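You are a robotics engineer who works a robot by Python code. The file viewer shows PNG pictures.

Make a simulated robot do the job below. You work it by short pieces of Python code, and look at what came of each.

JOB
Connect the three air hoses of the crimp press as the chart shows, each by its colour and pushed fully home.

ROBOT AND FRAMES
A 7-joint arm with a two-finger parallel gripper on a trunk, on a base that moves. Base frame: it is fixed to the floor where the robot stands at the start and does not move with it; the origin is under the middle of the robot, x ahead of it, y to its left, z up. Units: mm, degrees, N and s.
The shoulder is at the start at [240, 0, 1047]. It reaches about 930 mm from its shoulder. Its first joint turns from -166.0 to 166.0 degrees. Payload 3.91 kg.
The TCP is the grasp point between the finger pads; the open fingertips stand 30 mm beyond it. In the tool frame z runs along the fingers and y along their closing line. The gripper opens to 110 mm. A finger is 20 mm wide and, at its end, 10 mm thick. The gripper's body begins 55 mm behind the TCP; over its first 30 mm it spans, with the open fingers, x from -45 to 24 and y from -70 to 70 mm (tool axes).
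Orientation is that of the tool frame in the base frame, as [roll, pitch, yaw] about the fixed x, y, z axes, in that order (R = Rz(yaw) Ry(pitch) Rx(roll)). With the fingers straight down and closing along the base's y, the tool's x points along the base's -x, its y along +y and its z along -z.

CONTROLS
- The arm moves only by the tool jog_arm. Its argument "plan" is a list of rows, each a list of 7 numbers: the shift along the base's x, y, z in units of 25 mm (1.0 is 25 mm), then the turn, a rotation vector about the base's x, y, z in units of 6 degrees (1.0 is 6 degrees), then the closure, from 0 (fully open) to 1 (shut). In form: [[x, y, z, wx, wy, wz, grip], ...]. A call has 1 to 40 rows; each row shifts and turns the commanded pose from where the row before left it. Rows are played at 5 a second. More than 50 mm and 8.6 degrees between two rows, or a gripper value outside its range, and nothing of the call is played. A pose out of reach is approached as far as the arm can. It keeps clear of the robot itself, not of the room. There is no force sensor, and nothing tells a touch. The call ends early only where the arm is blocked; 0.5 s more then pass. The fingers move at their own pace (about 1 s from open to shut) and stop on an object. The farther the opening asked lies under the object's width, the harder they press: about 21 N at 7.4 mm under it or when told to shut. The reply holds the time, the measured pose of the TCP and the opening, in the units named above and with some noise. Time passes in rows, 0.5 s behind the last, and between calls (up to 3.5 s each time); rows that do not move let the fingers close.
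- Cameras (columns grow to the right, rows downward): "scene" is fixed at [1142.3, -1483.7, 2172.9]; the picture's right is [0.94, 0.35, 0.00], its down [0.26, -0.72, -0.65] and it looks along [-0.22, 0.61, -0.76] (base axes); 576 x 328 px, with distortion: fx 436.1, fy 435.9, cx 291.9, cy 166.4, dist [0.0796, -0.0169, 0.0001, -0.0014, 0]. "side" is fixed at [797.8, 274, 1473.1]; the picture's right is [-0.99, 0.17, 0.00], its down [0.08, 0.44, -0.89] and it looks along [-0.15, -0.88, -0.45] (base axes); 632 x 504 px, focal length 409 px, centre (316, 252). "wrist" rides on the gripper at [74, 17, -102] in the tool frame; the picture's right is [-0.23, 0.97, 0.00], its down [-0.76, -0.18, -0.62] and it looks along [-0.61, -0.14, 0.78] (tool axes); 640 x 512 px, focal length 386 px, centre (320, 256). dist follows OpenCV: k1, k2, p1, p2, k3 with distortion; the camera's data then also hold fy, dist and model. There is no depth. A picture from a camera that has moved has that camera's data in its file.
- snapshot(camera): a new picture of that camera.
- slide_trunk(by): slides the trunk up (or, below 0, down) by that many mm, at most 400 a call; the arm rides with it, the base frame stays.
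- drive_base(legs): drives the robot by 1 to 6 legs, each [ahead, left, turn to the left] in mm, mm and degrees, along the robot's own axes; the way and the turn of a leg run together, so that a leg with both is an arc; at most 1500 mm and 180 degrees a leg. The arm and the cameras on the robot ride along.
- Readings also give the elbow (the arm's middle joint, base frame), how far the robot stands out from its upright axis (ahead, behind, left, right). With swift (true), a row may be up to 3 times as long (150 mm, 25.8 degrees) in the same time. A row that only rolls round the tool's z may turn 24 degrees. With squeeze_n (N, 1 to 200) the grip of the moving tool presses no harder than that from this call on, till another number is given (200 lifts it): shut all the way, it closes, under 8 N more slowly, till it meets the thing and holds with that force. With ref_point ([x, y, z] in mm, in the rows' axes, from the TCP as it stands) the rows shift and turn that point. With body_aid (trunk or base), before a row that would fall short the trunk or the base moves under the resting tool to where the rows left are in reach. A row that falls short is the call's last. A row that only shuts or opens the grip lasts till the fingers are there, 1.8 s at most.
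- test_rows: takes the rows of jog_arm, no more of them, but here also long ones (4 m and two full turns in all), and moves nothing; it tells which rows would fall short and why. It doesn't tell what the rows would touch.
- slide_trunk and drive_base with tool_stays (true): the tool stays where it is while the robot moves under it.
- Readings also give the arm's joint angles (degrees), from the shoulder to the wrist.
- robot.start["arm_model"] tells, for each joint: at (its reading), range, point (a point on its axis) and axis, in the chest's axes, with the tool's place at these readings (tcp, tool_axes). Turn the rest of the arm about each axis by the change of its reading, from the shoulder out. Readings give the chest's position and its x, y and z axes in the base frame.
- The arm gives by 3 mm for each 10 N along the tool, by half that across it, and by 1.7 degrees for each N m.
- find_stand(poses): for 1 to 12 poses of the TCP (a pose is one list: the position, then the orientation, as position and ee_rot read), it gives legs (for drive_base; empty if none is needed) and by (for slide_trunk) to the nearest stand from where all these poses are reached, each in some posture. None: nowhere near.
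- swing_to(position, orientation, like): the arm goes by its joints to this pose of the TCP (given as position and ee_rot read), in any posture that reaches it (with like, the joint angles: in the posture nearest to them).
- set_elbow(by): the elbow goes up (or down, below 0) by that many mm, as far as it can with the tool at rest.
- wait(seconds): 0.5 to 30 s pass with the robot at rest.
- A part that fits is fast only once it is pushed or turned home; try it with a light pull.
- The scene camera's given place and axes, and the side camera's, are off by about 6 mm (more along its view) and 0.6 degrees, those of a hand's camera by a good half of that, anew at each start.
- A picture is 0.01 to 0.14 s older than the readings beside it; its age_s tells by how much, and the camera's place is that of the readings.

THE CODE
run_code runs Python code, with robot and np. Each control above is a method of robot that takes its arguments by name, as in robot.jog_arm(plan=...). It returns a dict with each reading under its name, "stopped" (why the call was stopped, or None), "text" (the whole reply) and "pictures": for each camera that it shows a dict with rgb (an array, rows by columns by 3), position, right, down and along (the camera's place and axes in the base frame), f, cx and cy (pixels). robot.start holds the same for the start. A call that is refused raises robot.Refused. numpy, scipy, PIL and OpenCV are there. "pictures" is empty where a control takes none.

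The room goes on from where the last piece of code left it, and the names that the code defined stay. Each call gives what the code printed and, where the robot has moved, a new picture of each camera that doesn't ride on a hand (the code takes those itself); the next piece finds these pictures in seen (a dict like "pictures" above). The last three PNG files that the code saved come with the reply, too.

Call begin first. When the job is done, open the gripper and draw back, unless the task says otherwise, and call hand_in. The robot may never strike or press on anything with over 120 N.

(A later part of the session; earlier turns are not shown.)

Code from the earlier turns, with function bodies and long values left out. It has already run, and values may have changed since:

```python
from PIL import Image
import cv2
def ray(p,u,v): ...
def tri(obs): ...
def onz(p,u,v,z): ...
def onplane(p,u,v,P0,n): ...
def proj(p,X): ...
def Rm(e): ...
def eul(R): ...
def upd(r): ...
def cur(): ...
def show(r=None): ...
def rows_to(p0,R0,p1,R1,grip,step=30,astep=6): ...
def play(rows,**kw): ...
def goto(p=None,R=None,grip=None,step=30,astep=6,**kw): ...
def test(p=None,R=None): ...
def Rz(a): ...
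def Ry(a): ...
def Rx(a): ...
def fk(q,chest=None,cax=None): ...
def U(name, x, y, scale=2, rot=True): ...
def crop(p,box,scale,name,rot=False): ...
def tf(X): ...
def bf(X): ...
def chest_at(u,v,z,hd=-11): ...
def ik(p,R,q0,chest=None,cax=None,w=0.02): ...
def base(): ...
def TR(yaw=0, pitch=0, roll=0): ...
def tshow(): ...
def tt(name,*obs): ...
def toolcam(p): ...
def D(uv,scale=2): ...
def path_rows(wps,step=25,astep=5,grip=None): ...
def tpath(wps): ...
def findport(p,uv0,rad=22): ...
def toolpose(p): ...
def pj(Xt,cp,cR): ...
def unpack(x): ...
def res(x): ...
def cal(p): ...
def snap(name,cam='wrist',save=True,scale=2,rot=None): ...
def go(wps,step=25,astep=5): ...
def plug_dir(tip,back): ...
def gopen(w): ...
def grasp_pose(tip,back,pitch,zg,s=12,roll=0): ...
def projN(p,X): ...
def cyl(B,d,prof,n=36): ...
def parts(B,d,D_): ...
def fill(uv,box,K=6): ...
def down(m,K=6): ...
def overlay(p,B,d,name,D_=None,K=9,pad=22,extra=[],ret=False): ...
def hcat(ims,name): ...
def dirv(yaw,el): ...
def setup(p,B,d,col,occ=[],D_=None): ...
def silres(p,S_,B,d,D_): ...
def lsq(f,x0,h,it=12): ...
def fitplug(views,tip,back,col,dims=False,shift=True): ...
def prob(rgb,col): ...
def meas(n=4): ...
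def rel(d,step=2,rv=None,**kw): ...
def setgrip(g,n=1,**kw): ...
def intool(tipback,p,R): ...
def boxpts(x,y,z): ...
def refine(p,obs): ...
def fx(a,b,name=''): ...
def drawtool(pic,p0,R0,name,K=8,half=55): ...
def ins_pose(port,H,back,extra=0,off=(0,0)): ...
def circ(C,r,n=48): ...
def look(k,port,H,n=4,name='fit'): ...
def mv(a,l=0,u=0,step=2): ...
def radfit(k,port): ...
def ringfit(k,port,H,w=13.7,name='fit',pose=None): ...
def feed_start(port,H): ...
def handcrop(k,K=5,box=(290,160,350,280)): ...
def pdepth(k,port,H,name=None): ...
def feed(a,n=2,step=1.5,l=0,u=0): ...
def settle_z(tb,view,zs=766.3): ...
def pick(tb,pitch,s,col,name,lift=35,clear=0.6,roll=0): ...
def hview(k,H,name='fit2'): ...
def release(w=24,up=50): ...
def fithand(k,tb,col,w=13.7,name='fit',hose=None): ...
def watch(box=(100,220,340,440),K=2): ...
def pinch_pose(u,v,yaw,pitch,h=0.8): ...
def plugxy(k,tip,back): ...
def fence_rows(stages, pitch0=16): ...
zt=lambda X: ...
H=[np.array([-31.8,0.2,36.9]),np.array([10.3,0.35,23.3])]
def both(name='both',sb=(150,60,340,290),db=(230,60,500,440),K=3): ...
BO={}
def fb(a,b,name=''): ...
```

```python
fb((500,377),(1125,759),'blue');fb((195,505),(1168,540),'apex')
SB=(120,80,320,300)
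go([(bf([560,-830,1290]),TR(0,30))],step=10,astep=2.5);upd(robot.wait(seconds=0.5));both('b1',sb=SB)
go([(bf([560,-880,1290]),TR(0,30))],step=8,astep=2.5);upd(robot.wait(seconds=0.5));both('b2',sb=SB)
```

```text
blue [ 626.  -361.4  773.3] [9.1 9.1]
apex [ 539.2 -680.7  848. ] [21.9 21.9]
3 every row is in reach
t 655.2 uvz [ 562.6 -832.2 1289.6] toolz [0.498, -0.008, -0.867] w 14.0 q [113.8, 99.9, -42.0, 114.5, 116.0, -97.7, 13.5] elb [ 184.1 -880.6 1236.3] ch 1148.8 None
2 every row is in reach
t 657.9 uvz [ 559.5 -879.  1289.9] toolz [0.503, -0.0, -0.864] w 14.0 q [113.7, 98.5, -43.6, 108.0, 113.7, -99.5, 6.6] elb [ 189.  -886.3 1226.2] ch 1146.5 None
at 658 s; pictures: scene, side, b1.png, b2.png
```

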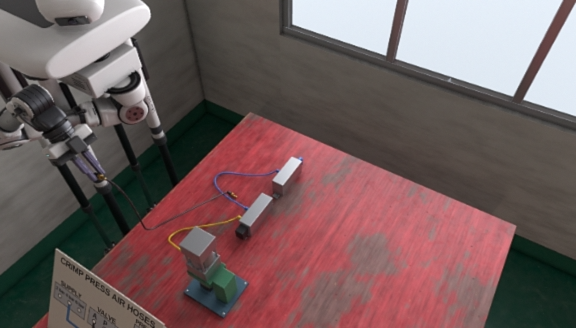

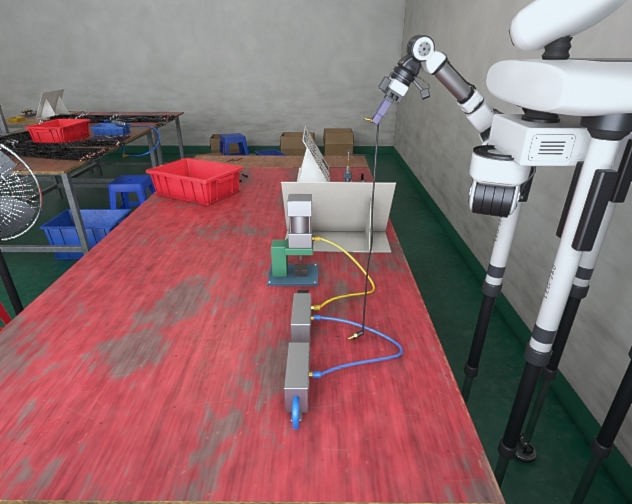

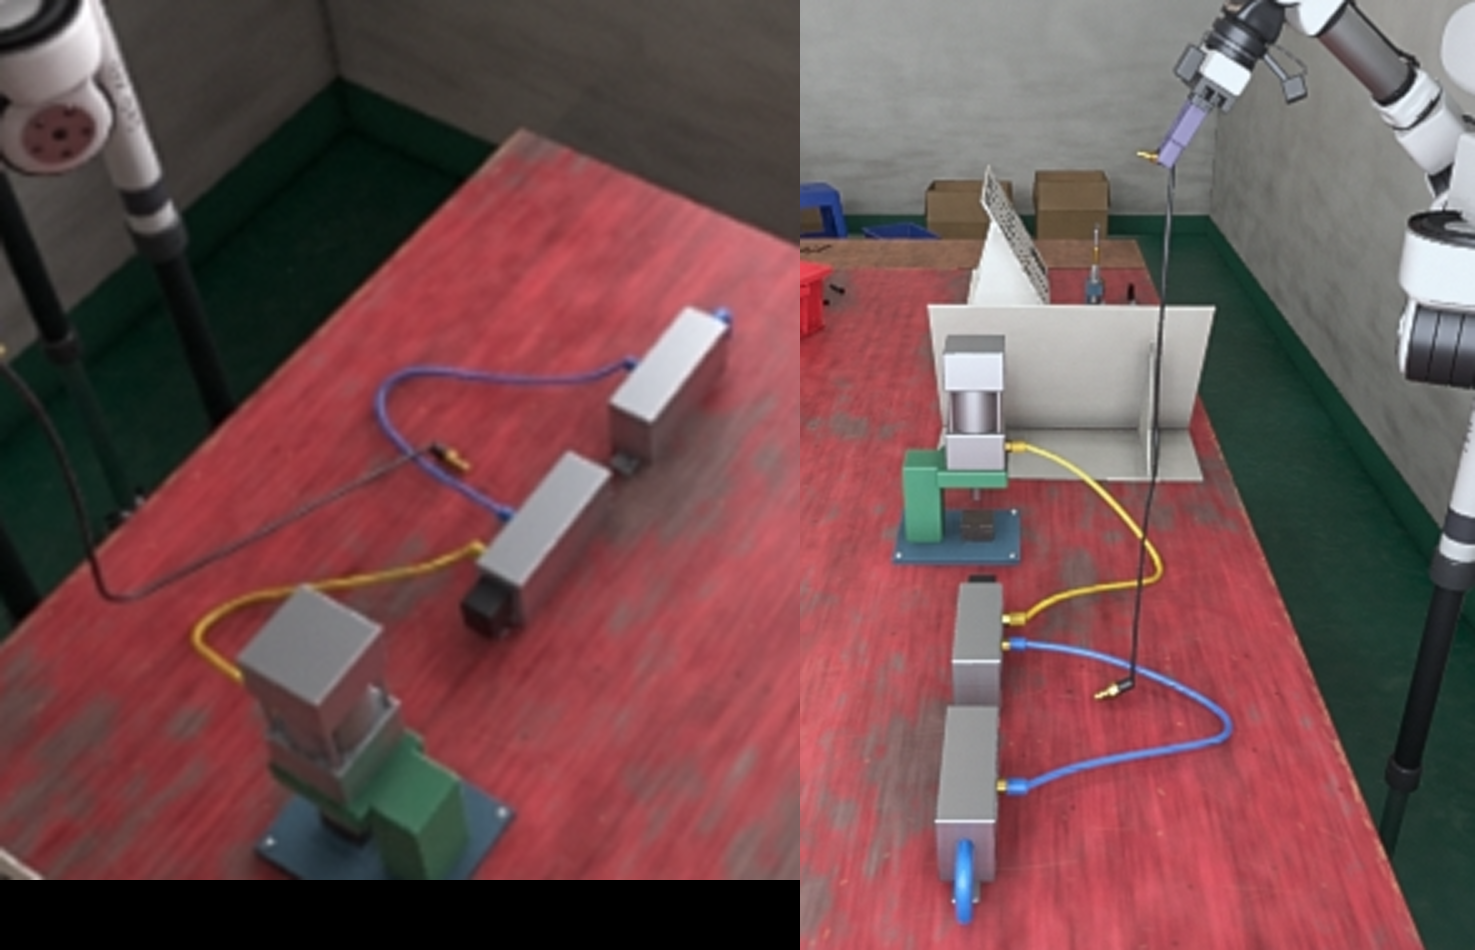

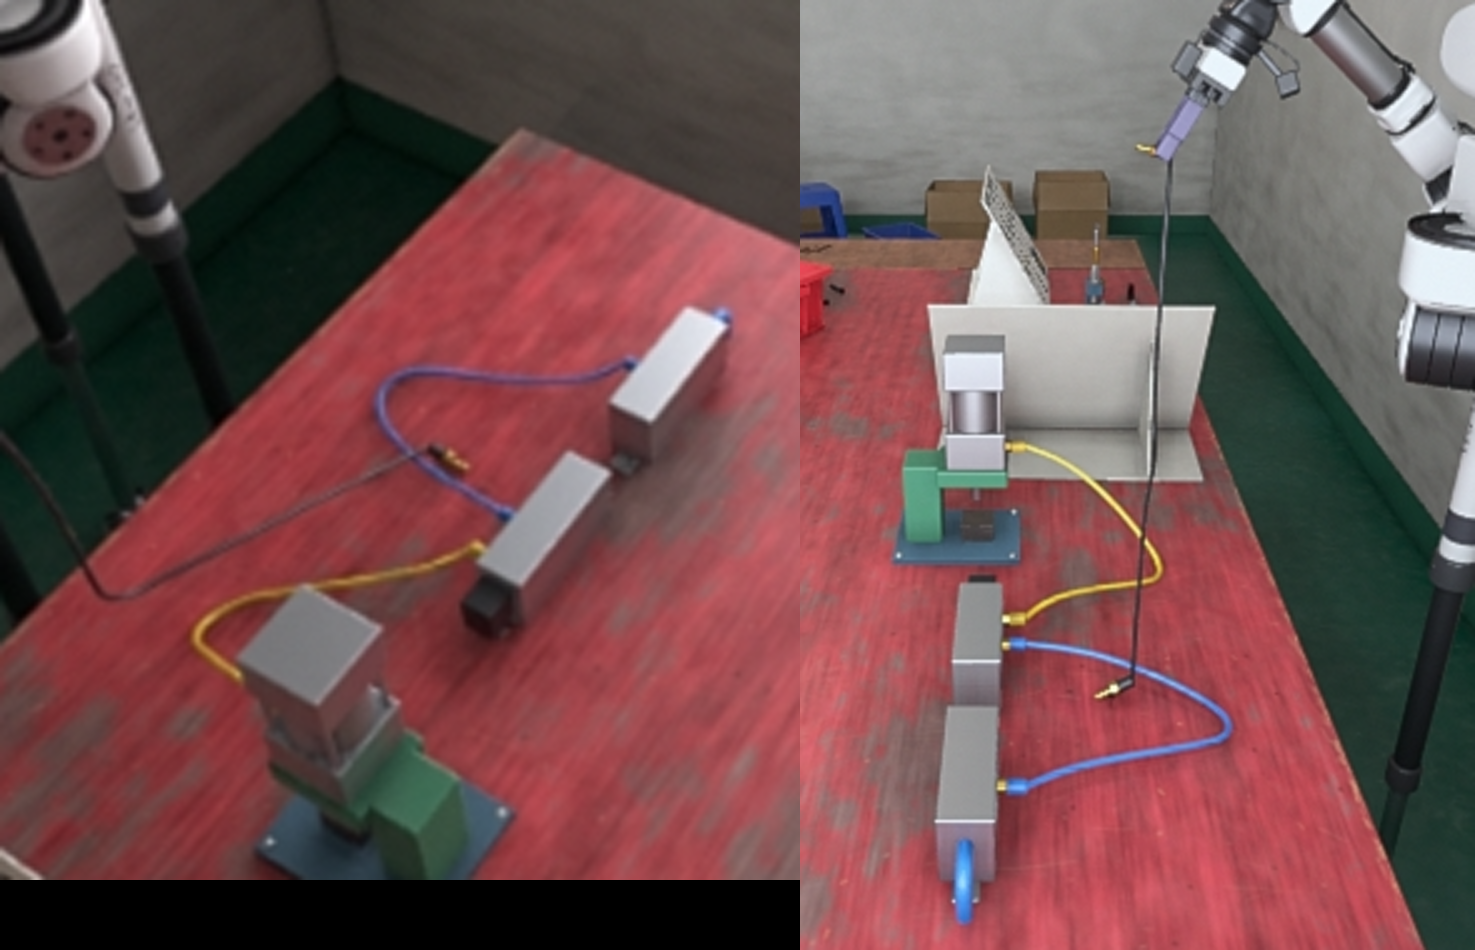

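```python
fb((468,466),(1096,696),'tip');fb((432,449),(1132,682),'back')
go([(bf([540,-850,1200]),TR(0,25))],step=10,astep=2.5);upd(robot.wait(seconds=0.5));both('b1',sb=SB)
go([(bf([530,-820,1110]),TR(0,20))],step=8,astep=2.5);upd(robot.wait(seconds=0.5));both('b2',sb=SB)
```

```text
tip [ 654.6 -465.7  764.2] [2. 2.]
back [ 616.6 -474.3  776. ] [0.8 0.8]
3 every row is in reach
t 660.9 uvz [ 539.  -849.8 1200.8] toolz [0.419, 0.008, -0.908] w 14.0 q [115.1, 89.4, -45.9, 121.0, 110.2, -102.7, 12.1] elb [ 176.7 -893.5 1157.6] ch 1136.4 None
3 every row is in reach
t 664.1 uvz [ 529.1 -822.1 1109.6] toolz [0.35, -0.001, -0.937] w 14.0 q [116.0, 76.8, -52.8, 134.3, 100.6, -106.0, 16.2] elb [ 173.7 -885.7 1083.2] ch 1144.1 None
at 665 s; pictures: scene, side, b1.png, b2.png
```

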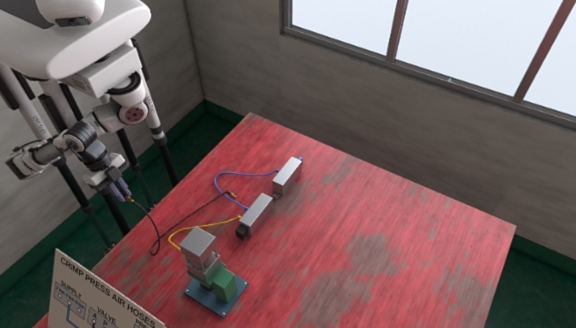

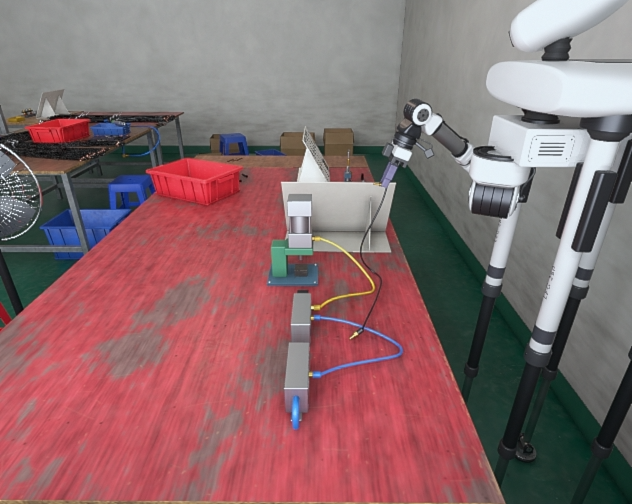

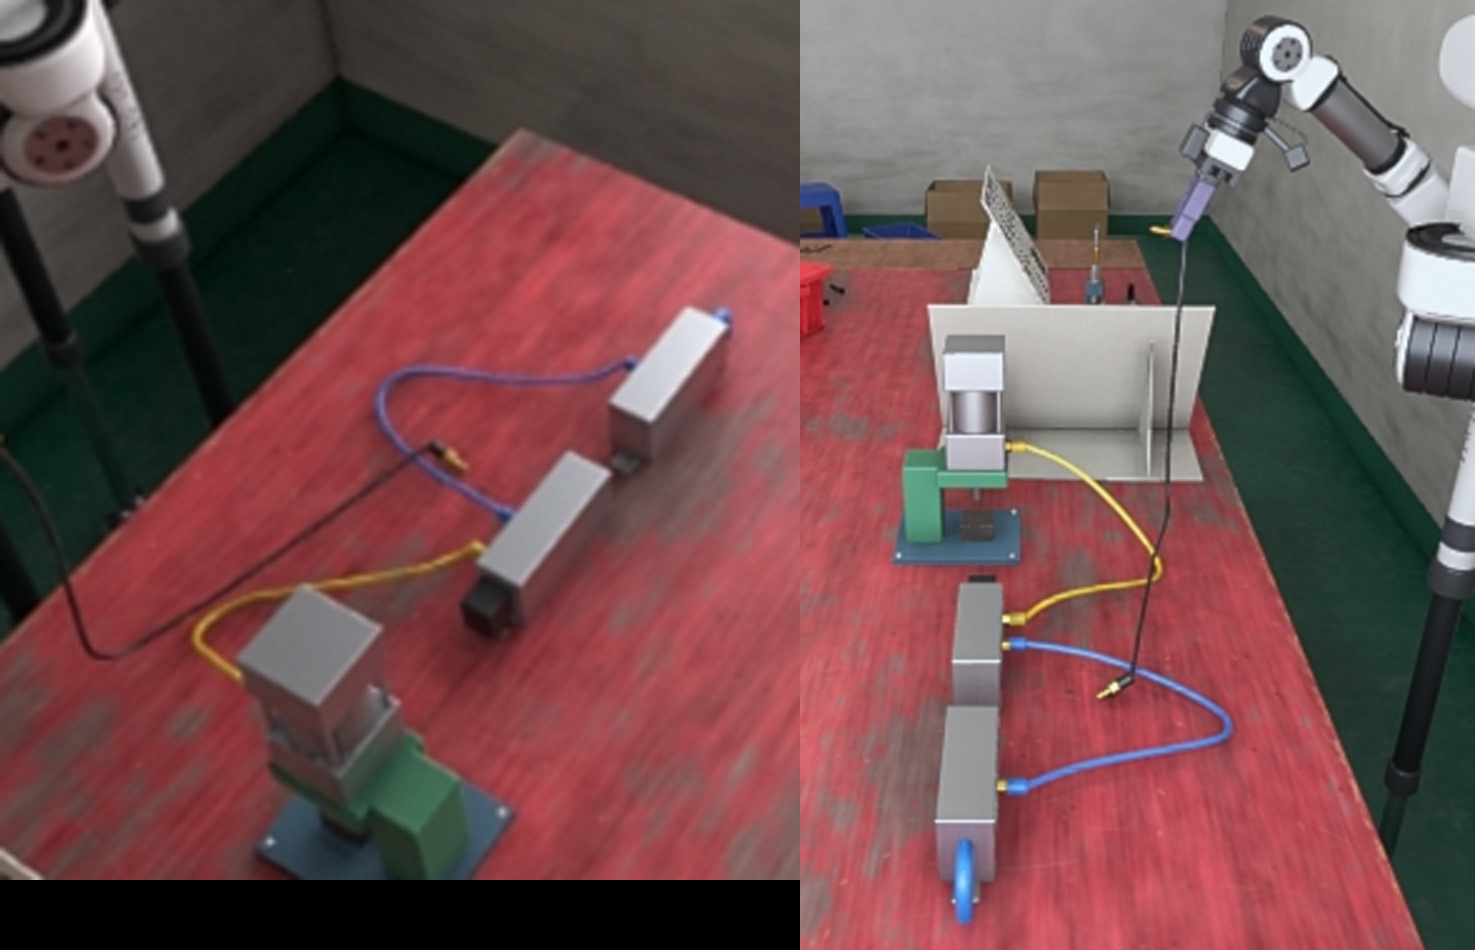

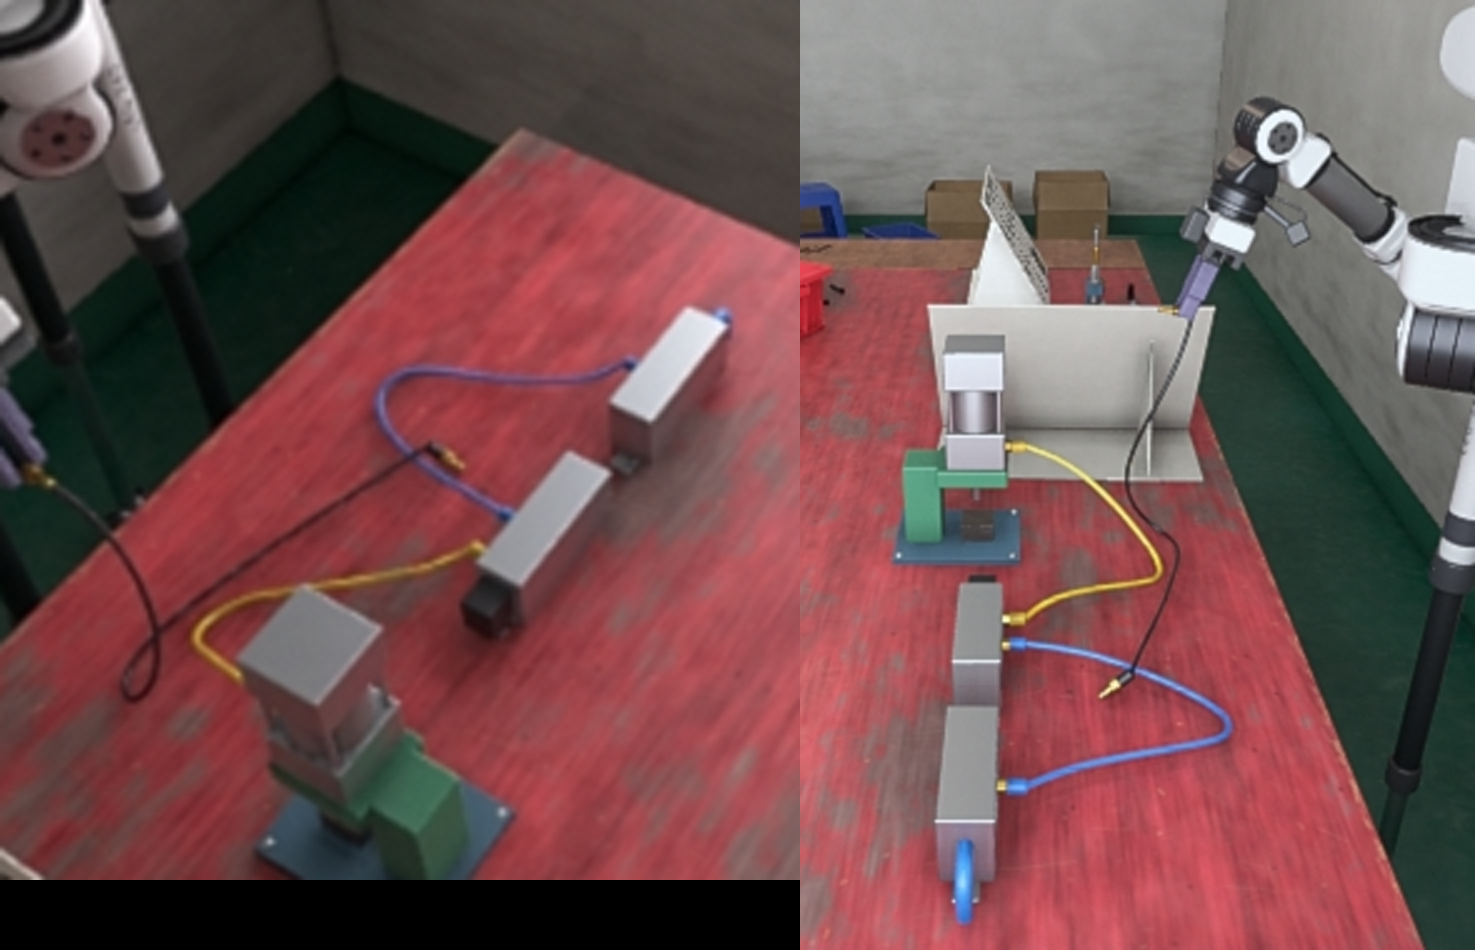

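```python
pp,R=ins_pose('DOWN',H,45);print(tf(pp))
go([(bf([620,-812,1085]),TR(0.67,18))],step=10,astep=2.5);both('b1',sb=SB)
go([(pp,R)],step=8,astep=2.5);both('b2',sb=SB);snap('w1')
```

```text
[ 676.2 -811.8 1035.9]
3 every row is in reach
t 667.1 uvz [ 618.8 -809.4 1086.4] toolz [0.309, 0.005, -0.951] w 14.0 q [105.9, 87.4, -64.6, 126.8, 97.1, -94.9, 21.1] elb [ 235.9 -910.7 1135.1] ch 1139.6 None
2 every row is in reach
t 669.6 uvz [ 677.9 -812.2 1035.3] toolz [0.307, 0.003, -0.952] w 14.0 q [98.6, 85.4, -72.8, 121.5, 88.4, -90.5, 21.1] elb [ 286.7 -915.2 1121.9] ch 1139.5 None
at 670 s; pictures: scene, side, b1.png, b2.png, w1.png
```

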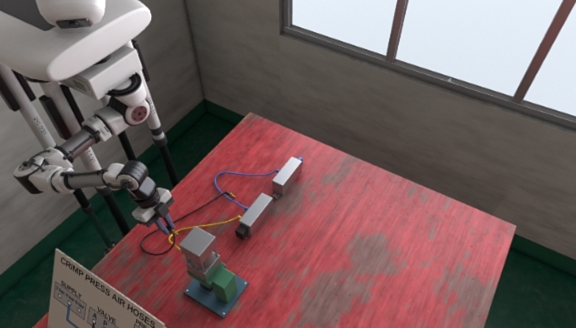

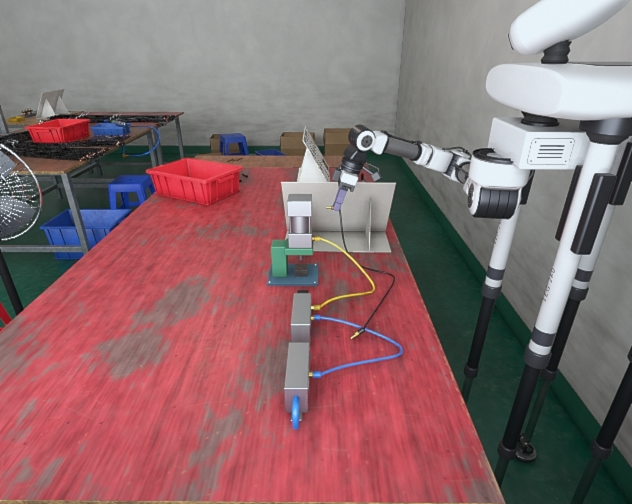

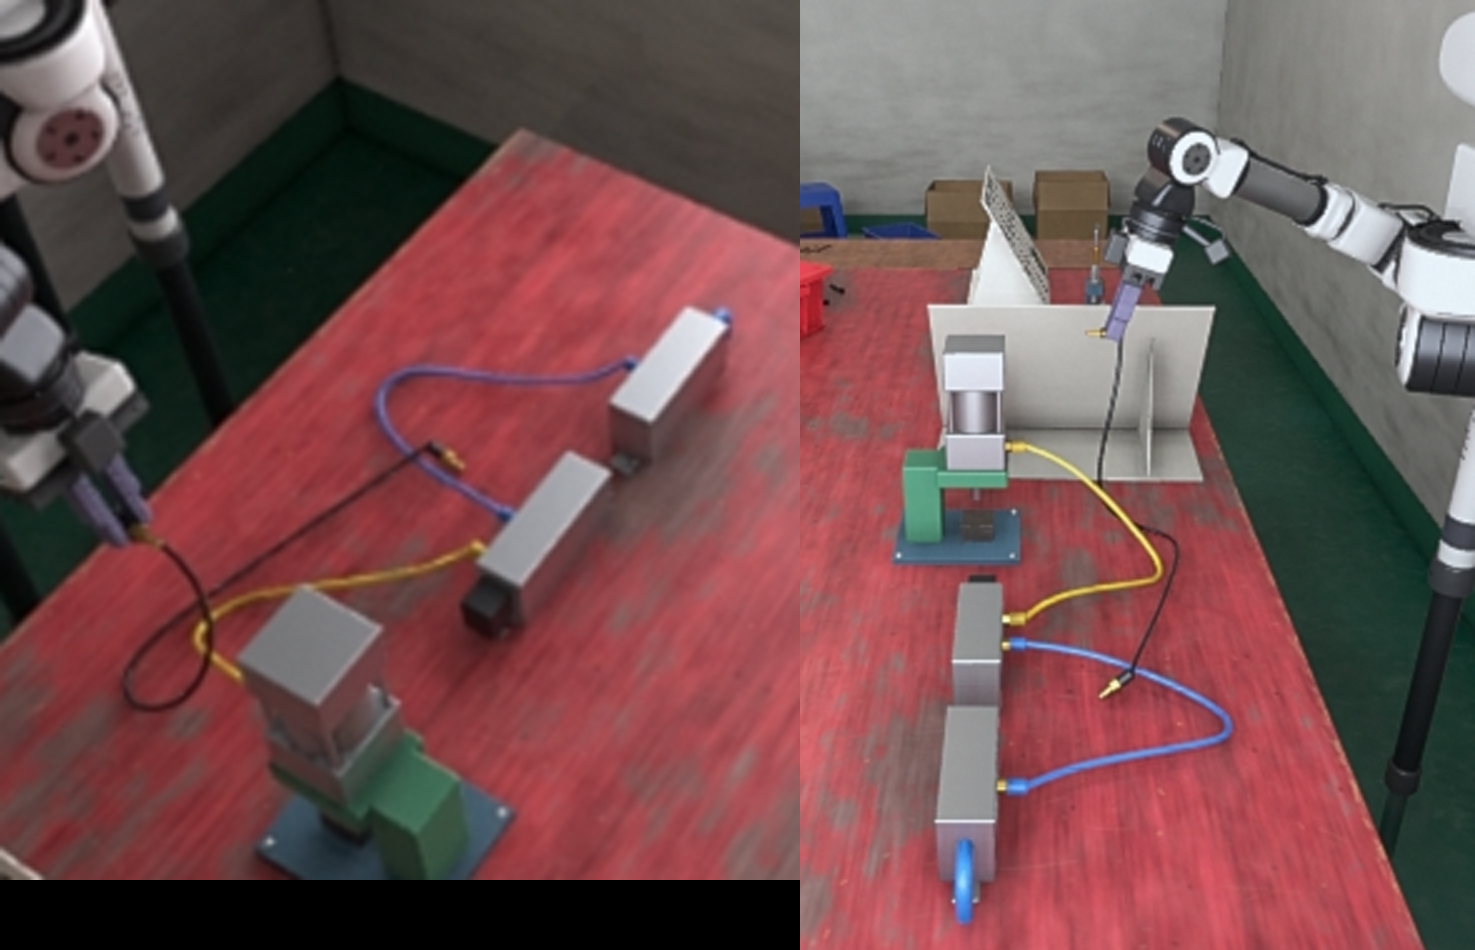

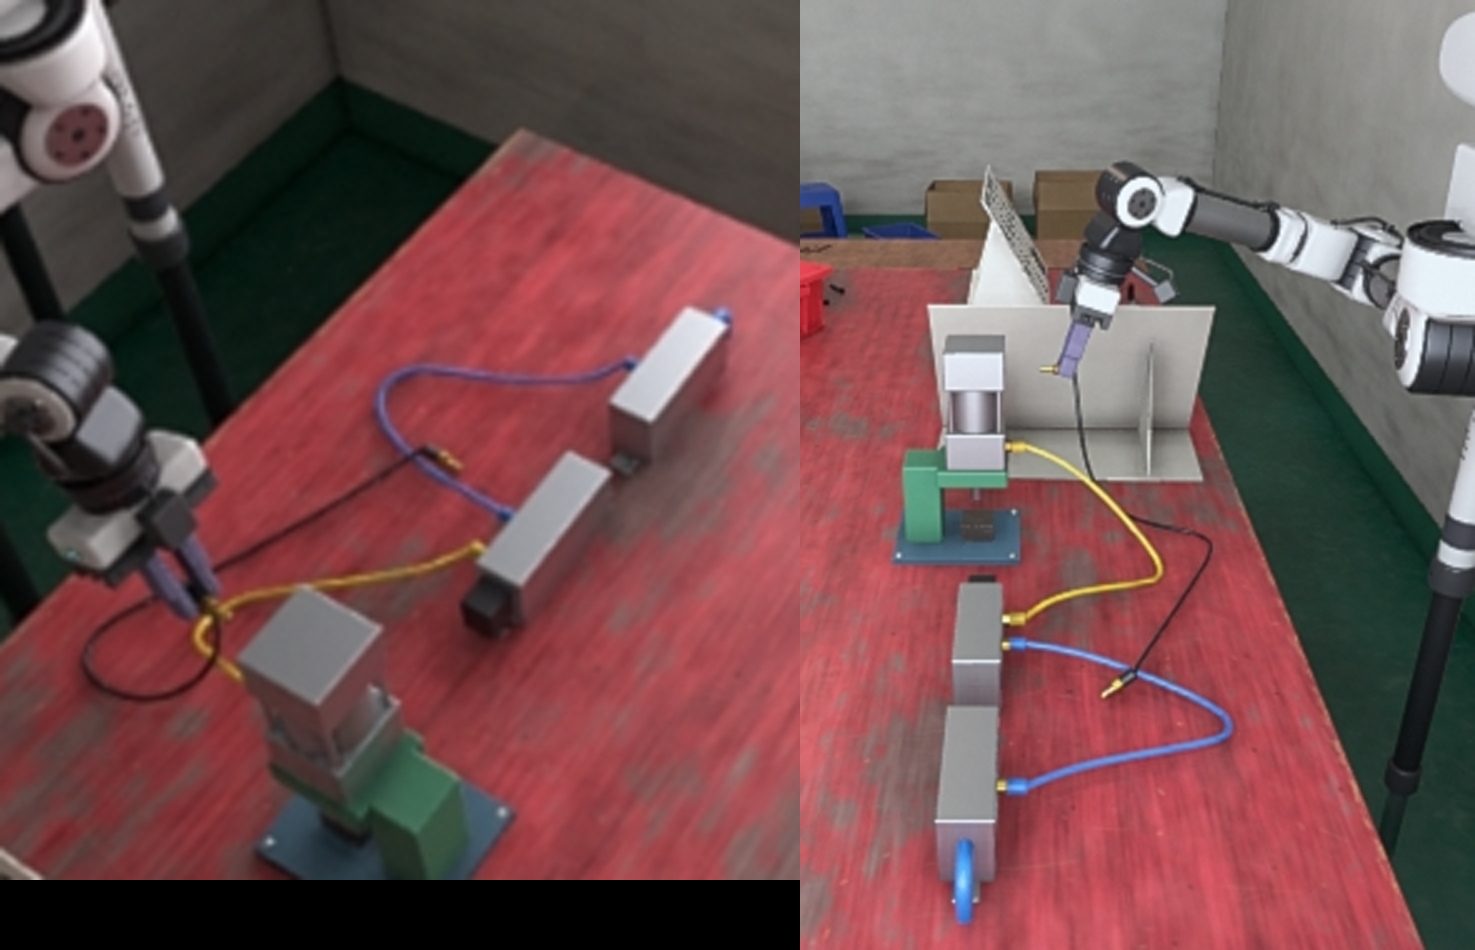

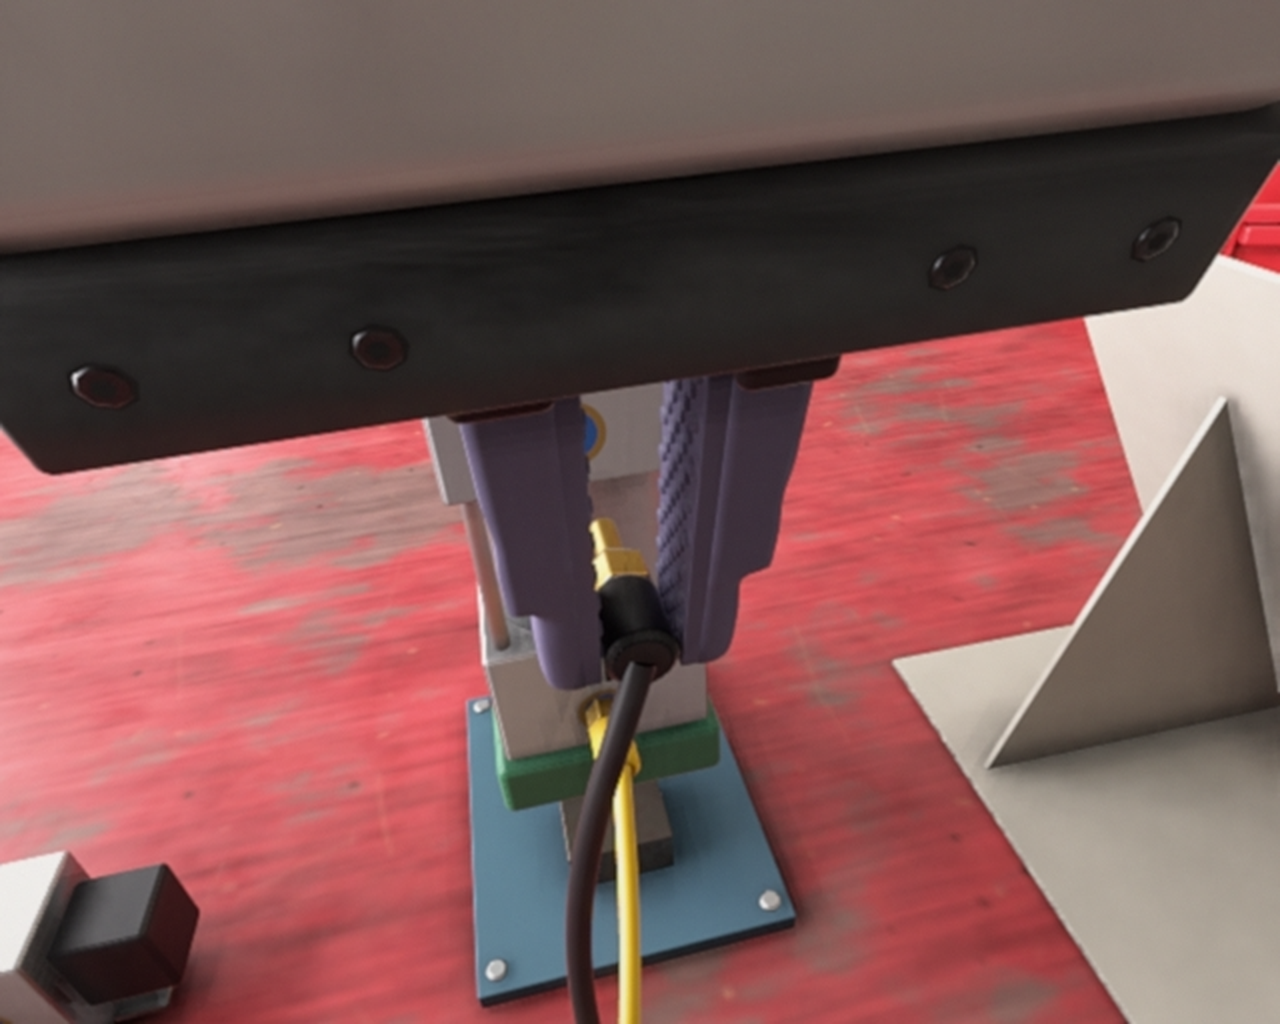

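```python
hview('w1',H)
pp,R=ins_pose('DOWN',H,16,off=(2,-1));goto(pp,R,step=5)
e=look('kd1','DOWN',H);print(e)
```

```text
port seen off [-0.53, 0.74] | port-tip: ahead 17.20 left -3.10 up 2.20 | plug yaw 0.6 el -0.0 cost 0.55
[17.2 -3.1  2.2]
at 673 s; pictures: scene, side, fit2.png, fit.png
```

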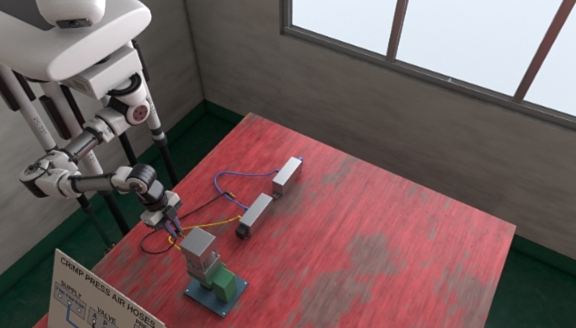

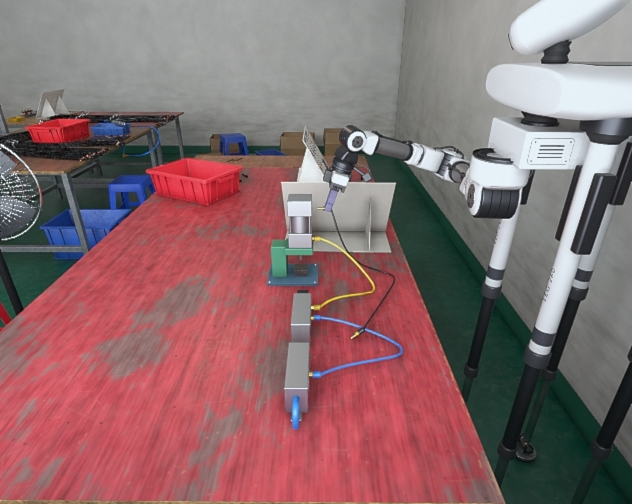

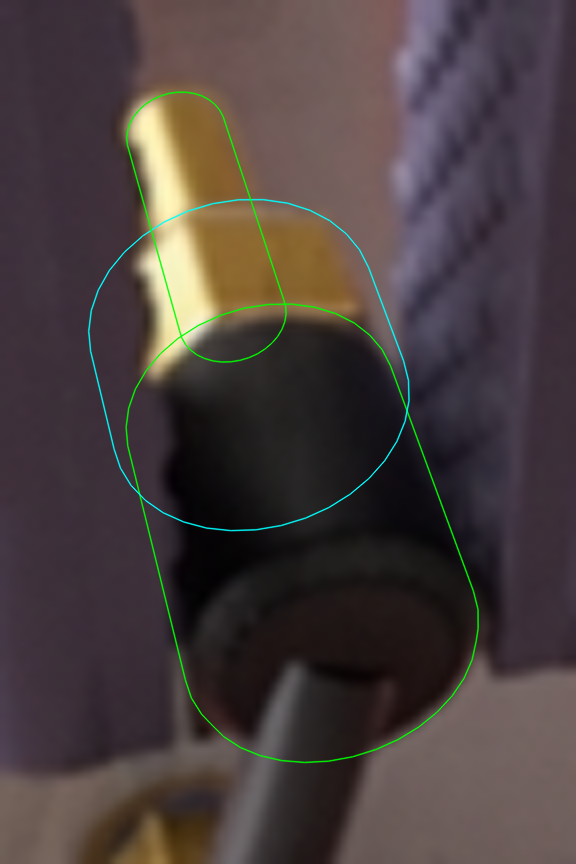

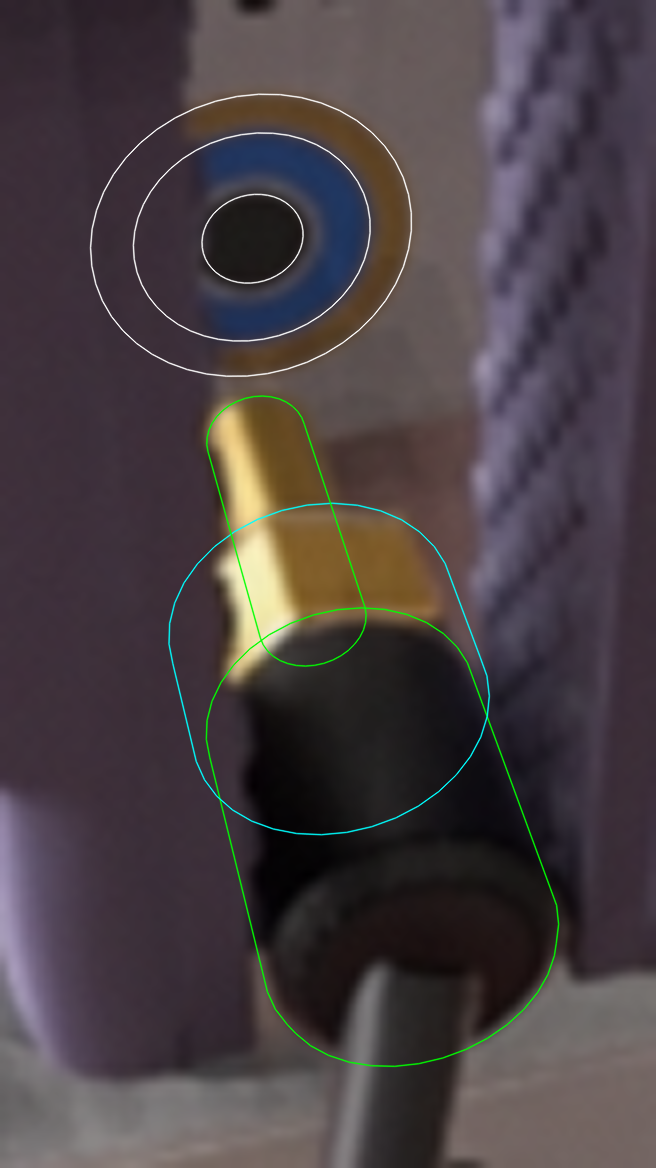

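```python
mv(e[0]-4.5,e[1],e[2],step=3);e=look('kd2','DOWN',H);print(e)
```

```text
port seen off [0.99, 0.89] | port-tip: ahead 4.13 left 1.50 up 0.92 | plug yaw 0.6 el -0.0 cost 0.48
[4.1 1.5 0.9]
at 676 s; pictures: scene, side, fit.png
```

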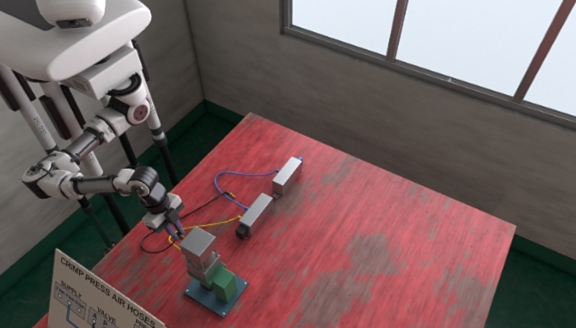

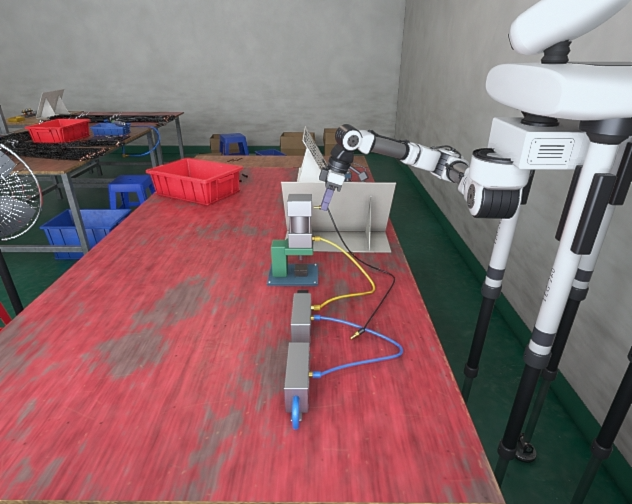

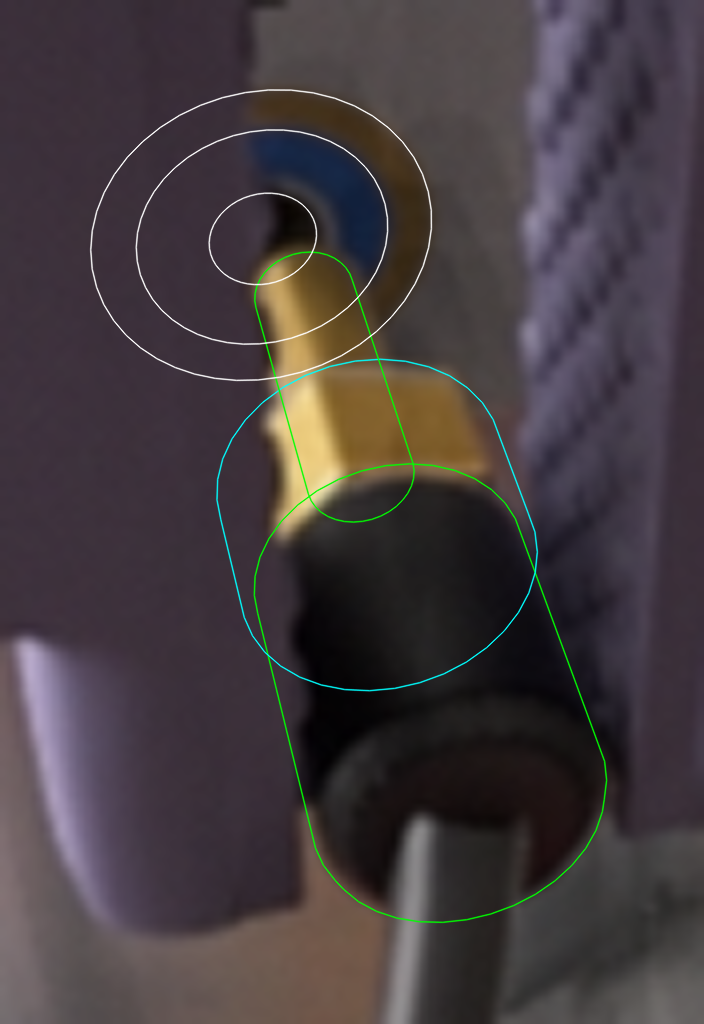

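```python
mv(0,e[1]*0.85,e[2]*0.7);e=look('kd3','DOWN',H);print(e)
if abs(e[1])>0.6 or abs(e[2])>0.9:
    mv(0,e[1]*0.7,e[2]*0.5);e=look('kd3','DOWN',H);print(e)
feed_start('DOWN',H)
for a in (4,3,3):
    d,l=feed(a)
    if l>3.2: break
```

```text
port seen off [0.73, 0.45] | port-tip: ahead 4.85 left -0.02 up -0.72 | plug yaw 0.6 el -0.0 cost 0.59
[ 4.8 -0.  -0.7]
cmd 4.0 depth 0.8 (pic -0.5, lat 0.4) lag -1.7 left -0.7 up -1.1 rot [0.0, 0.0, -0.0] w 14.0
cmd 7.0 depth 2.0 (pic 2.4, lat 0.1) lag 0.2 left -0.1 up -0.9 rot [0.05, 0.05, 0.02] w 14.0
cmd 10.0 depth 5.3 (pic 5.0, lat -0.2) lag -0.2 left -0.3 up -2.4 rot [0.09, 0.4, 0.23] w 14.0
at 684 s; pictures: scene, side, fit.png, feed.png
```

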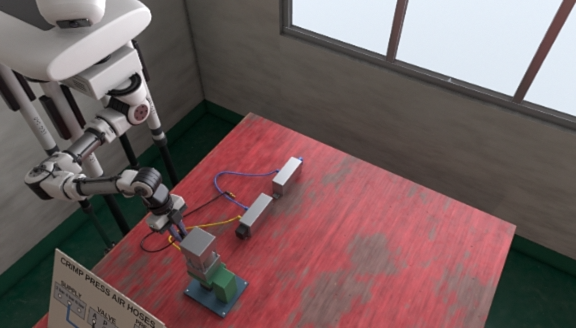

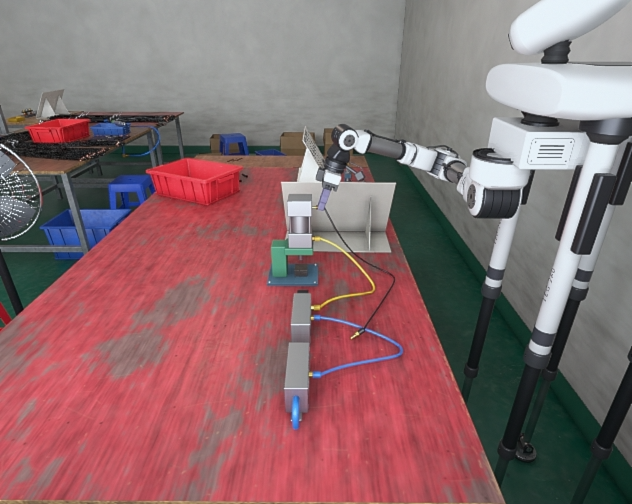

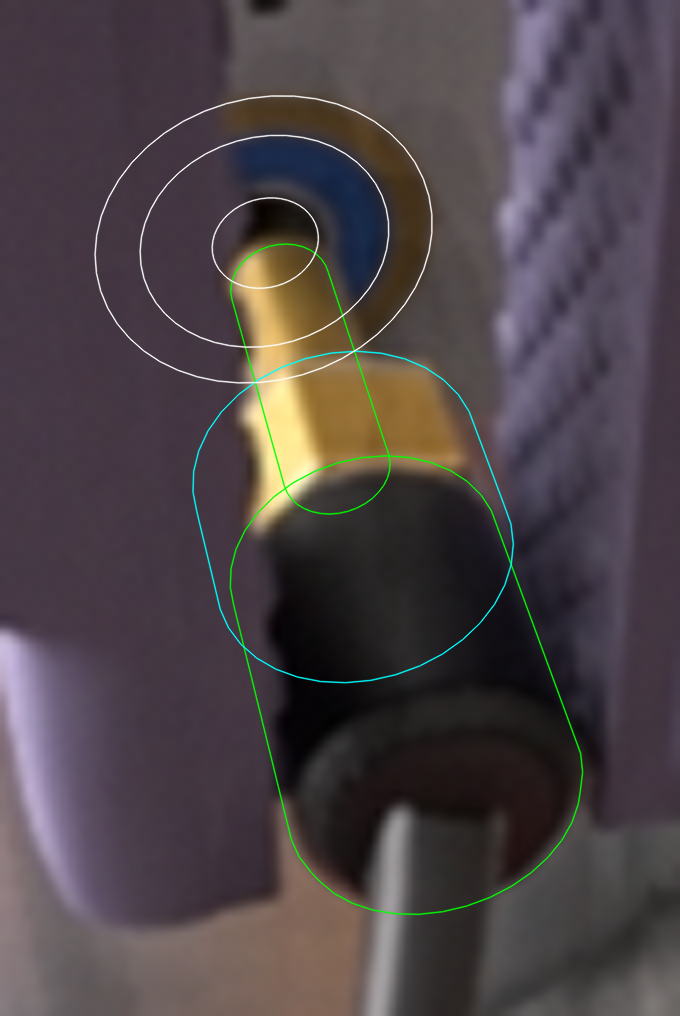

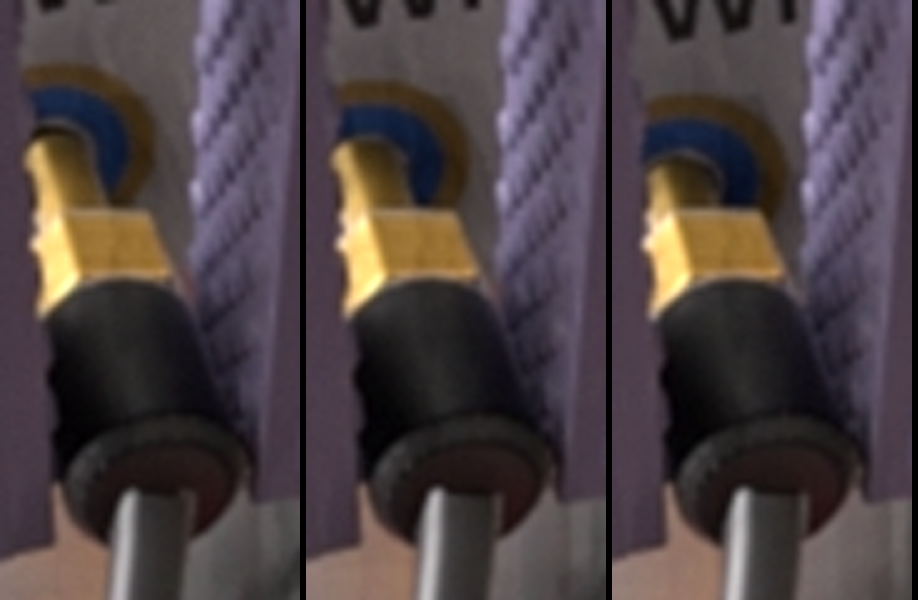

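```python
for a in (4,4,3,3,2,1.5,1.5):
    d,l=feed(a)
    if d>17.2 or l>10.5: break
```

```text
cmd 14.0 depth 9.2 (pic 8.9, lat -0.2) lag -0.1 left -0.8 up -0.8 rot [0.14, 0.5, 0.2] w 14.0
cmd 18.0 depth 11.5 (pic 11.5, lat -0.2) lag 1.7 left -1.0 up -1.0 rot [0.09, 0.55, 0.13] w 14.0
cmd 21.0 depth 13.2 (pic 12.6, lat -0.2) lag 2.9 left -0.5 up -1.1 rot [-0.01, 0.8, -0.05] w 14.0
cmd 24.0 depth 15.7 (pic 15.7, lat -0.2) lag 3.5 left -1.0 up -2.1 rot [0.08, 1.0, 0.13] w 14.0
cmd 26.0 depth 17.4 (pic 18.4, lat -0.9) lag 3.7 left -0.6 up -0.8 rot [0.08, 0.8, 0.03] w 14.0
at 690 s; pictures: scene, side, feed.png
```

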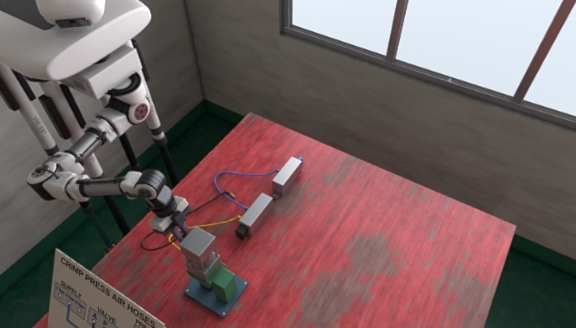

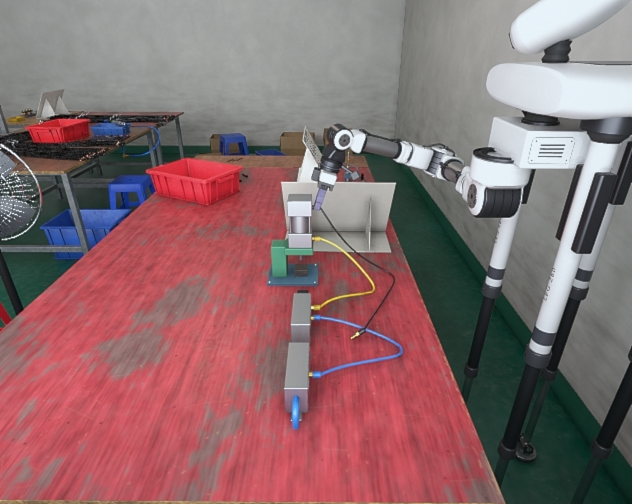

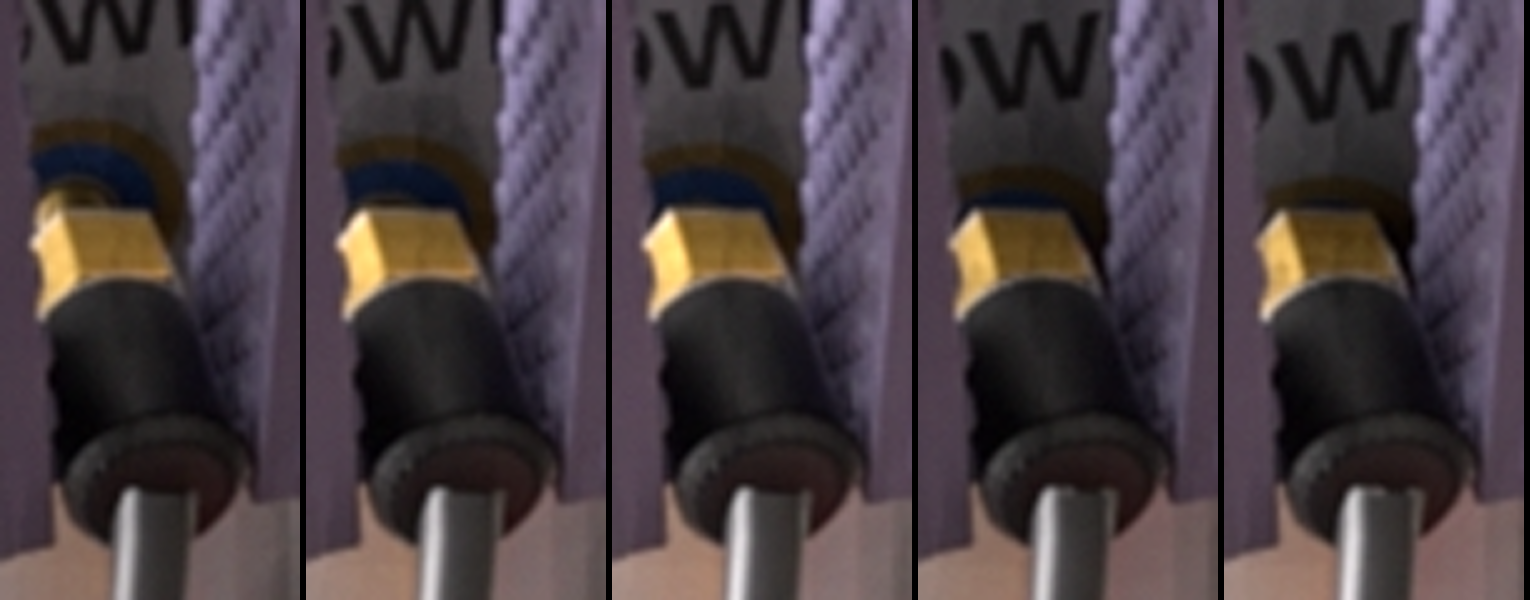

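```python
for a in (2,1.5,-7,-3.5,9,-5.3): feed(a)
```

```text
cmd 28.0 depth 17.9 (pic 18.9, lat -0.9) lag 5.3 left -0.6 up -0.9 rot [0.08, 0.9, 0.13] w 14.0
cmd 29.5 depth 18.6 (pic 19.0, lat -0.8) lag 6.0 left -1.1 up -0.9 rot [0.08, 1.15, -0.02] w 14.0
cmd 22.5 depth 18.7 (pic 18.8, lat -0.8) lag -1.0 left -1.2 up -0.8 rot [-0.0, 0.35, -0.05] w 14.0
cmd 19.0 depth 19.5 (pic 18.7, lat -0.8) lag -5.3 left -0.0 up -1.9 rot [-0.05, -0.15, 0.03] w 14.0
cmd 28.0 depth 18.4 (pic 19.1, lat -1.1) lag 4.8 left -0.5 up -2.1 rot [0.08, 0.8, 0.08] w 14.0
cmd 22.7 depth 18.4 (pic 18.9, lat -0.8) lag -0.5 left -0.5 up -2.0 rot [0.04, 0.25, 0.12] w 14.0
at 699 s; pictures: scene, side, feed.png
```

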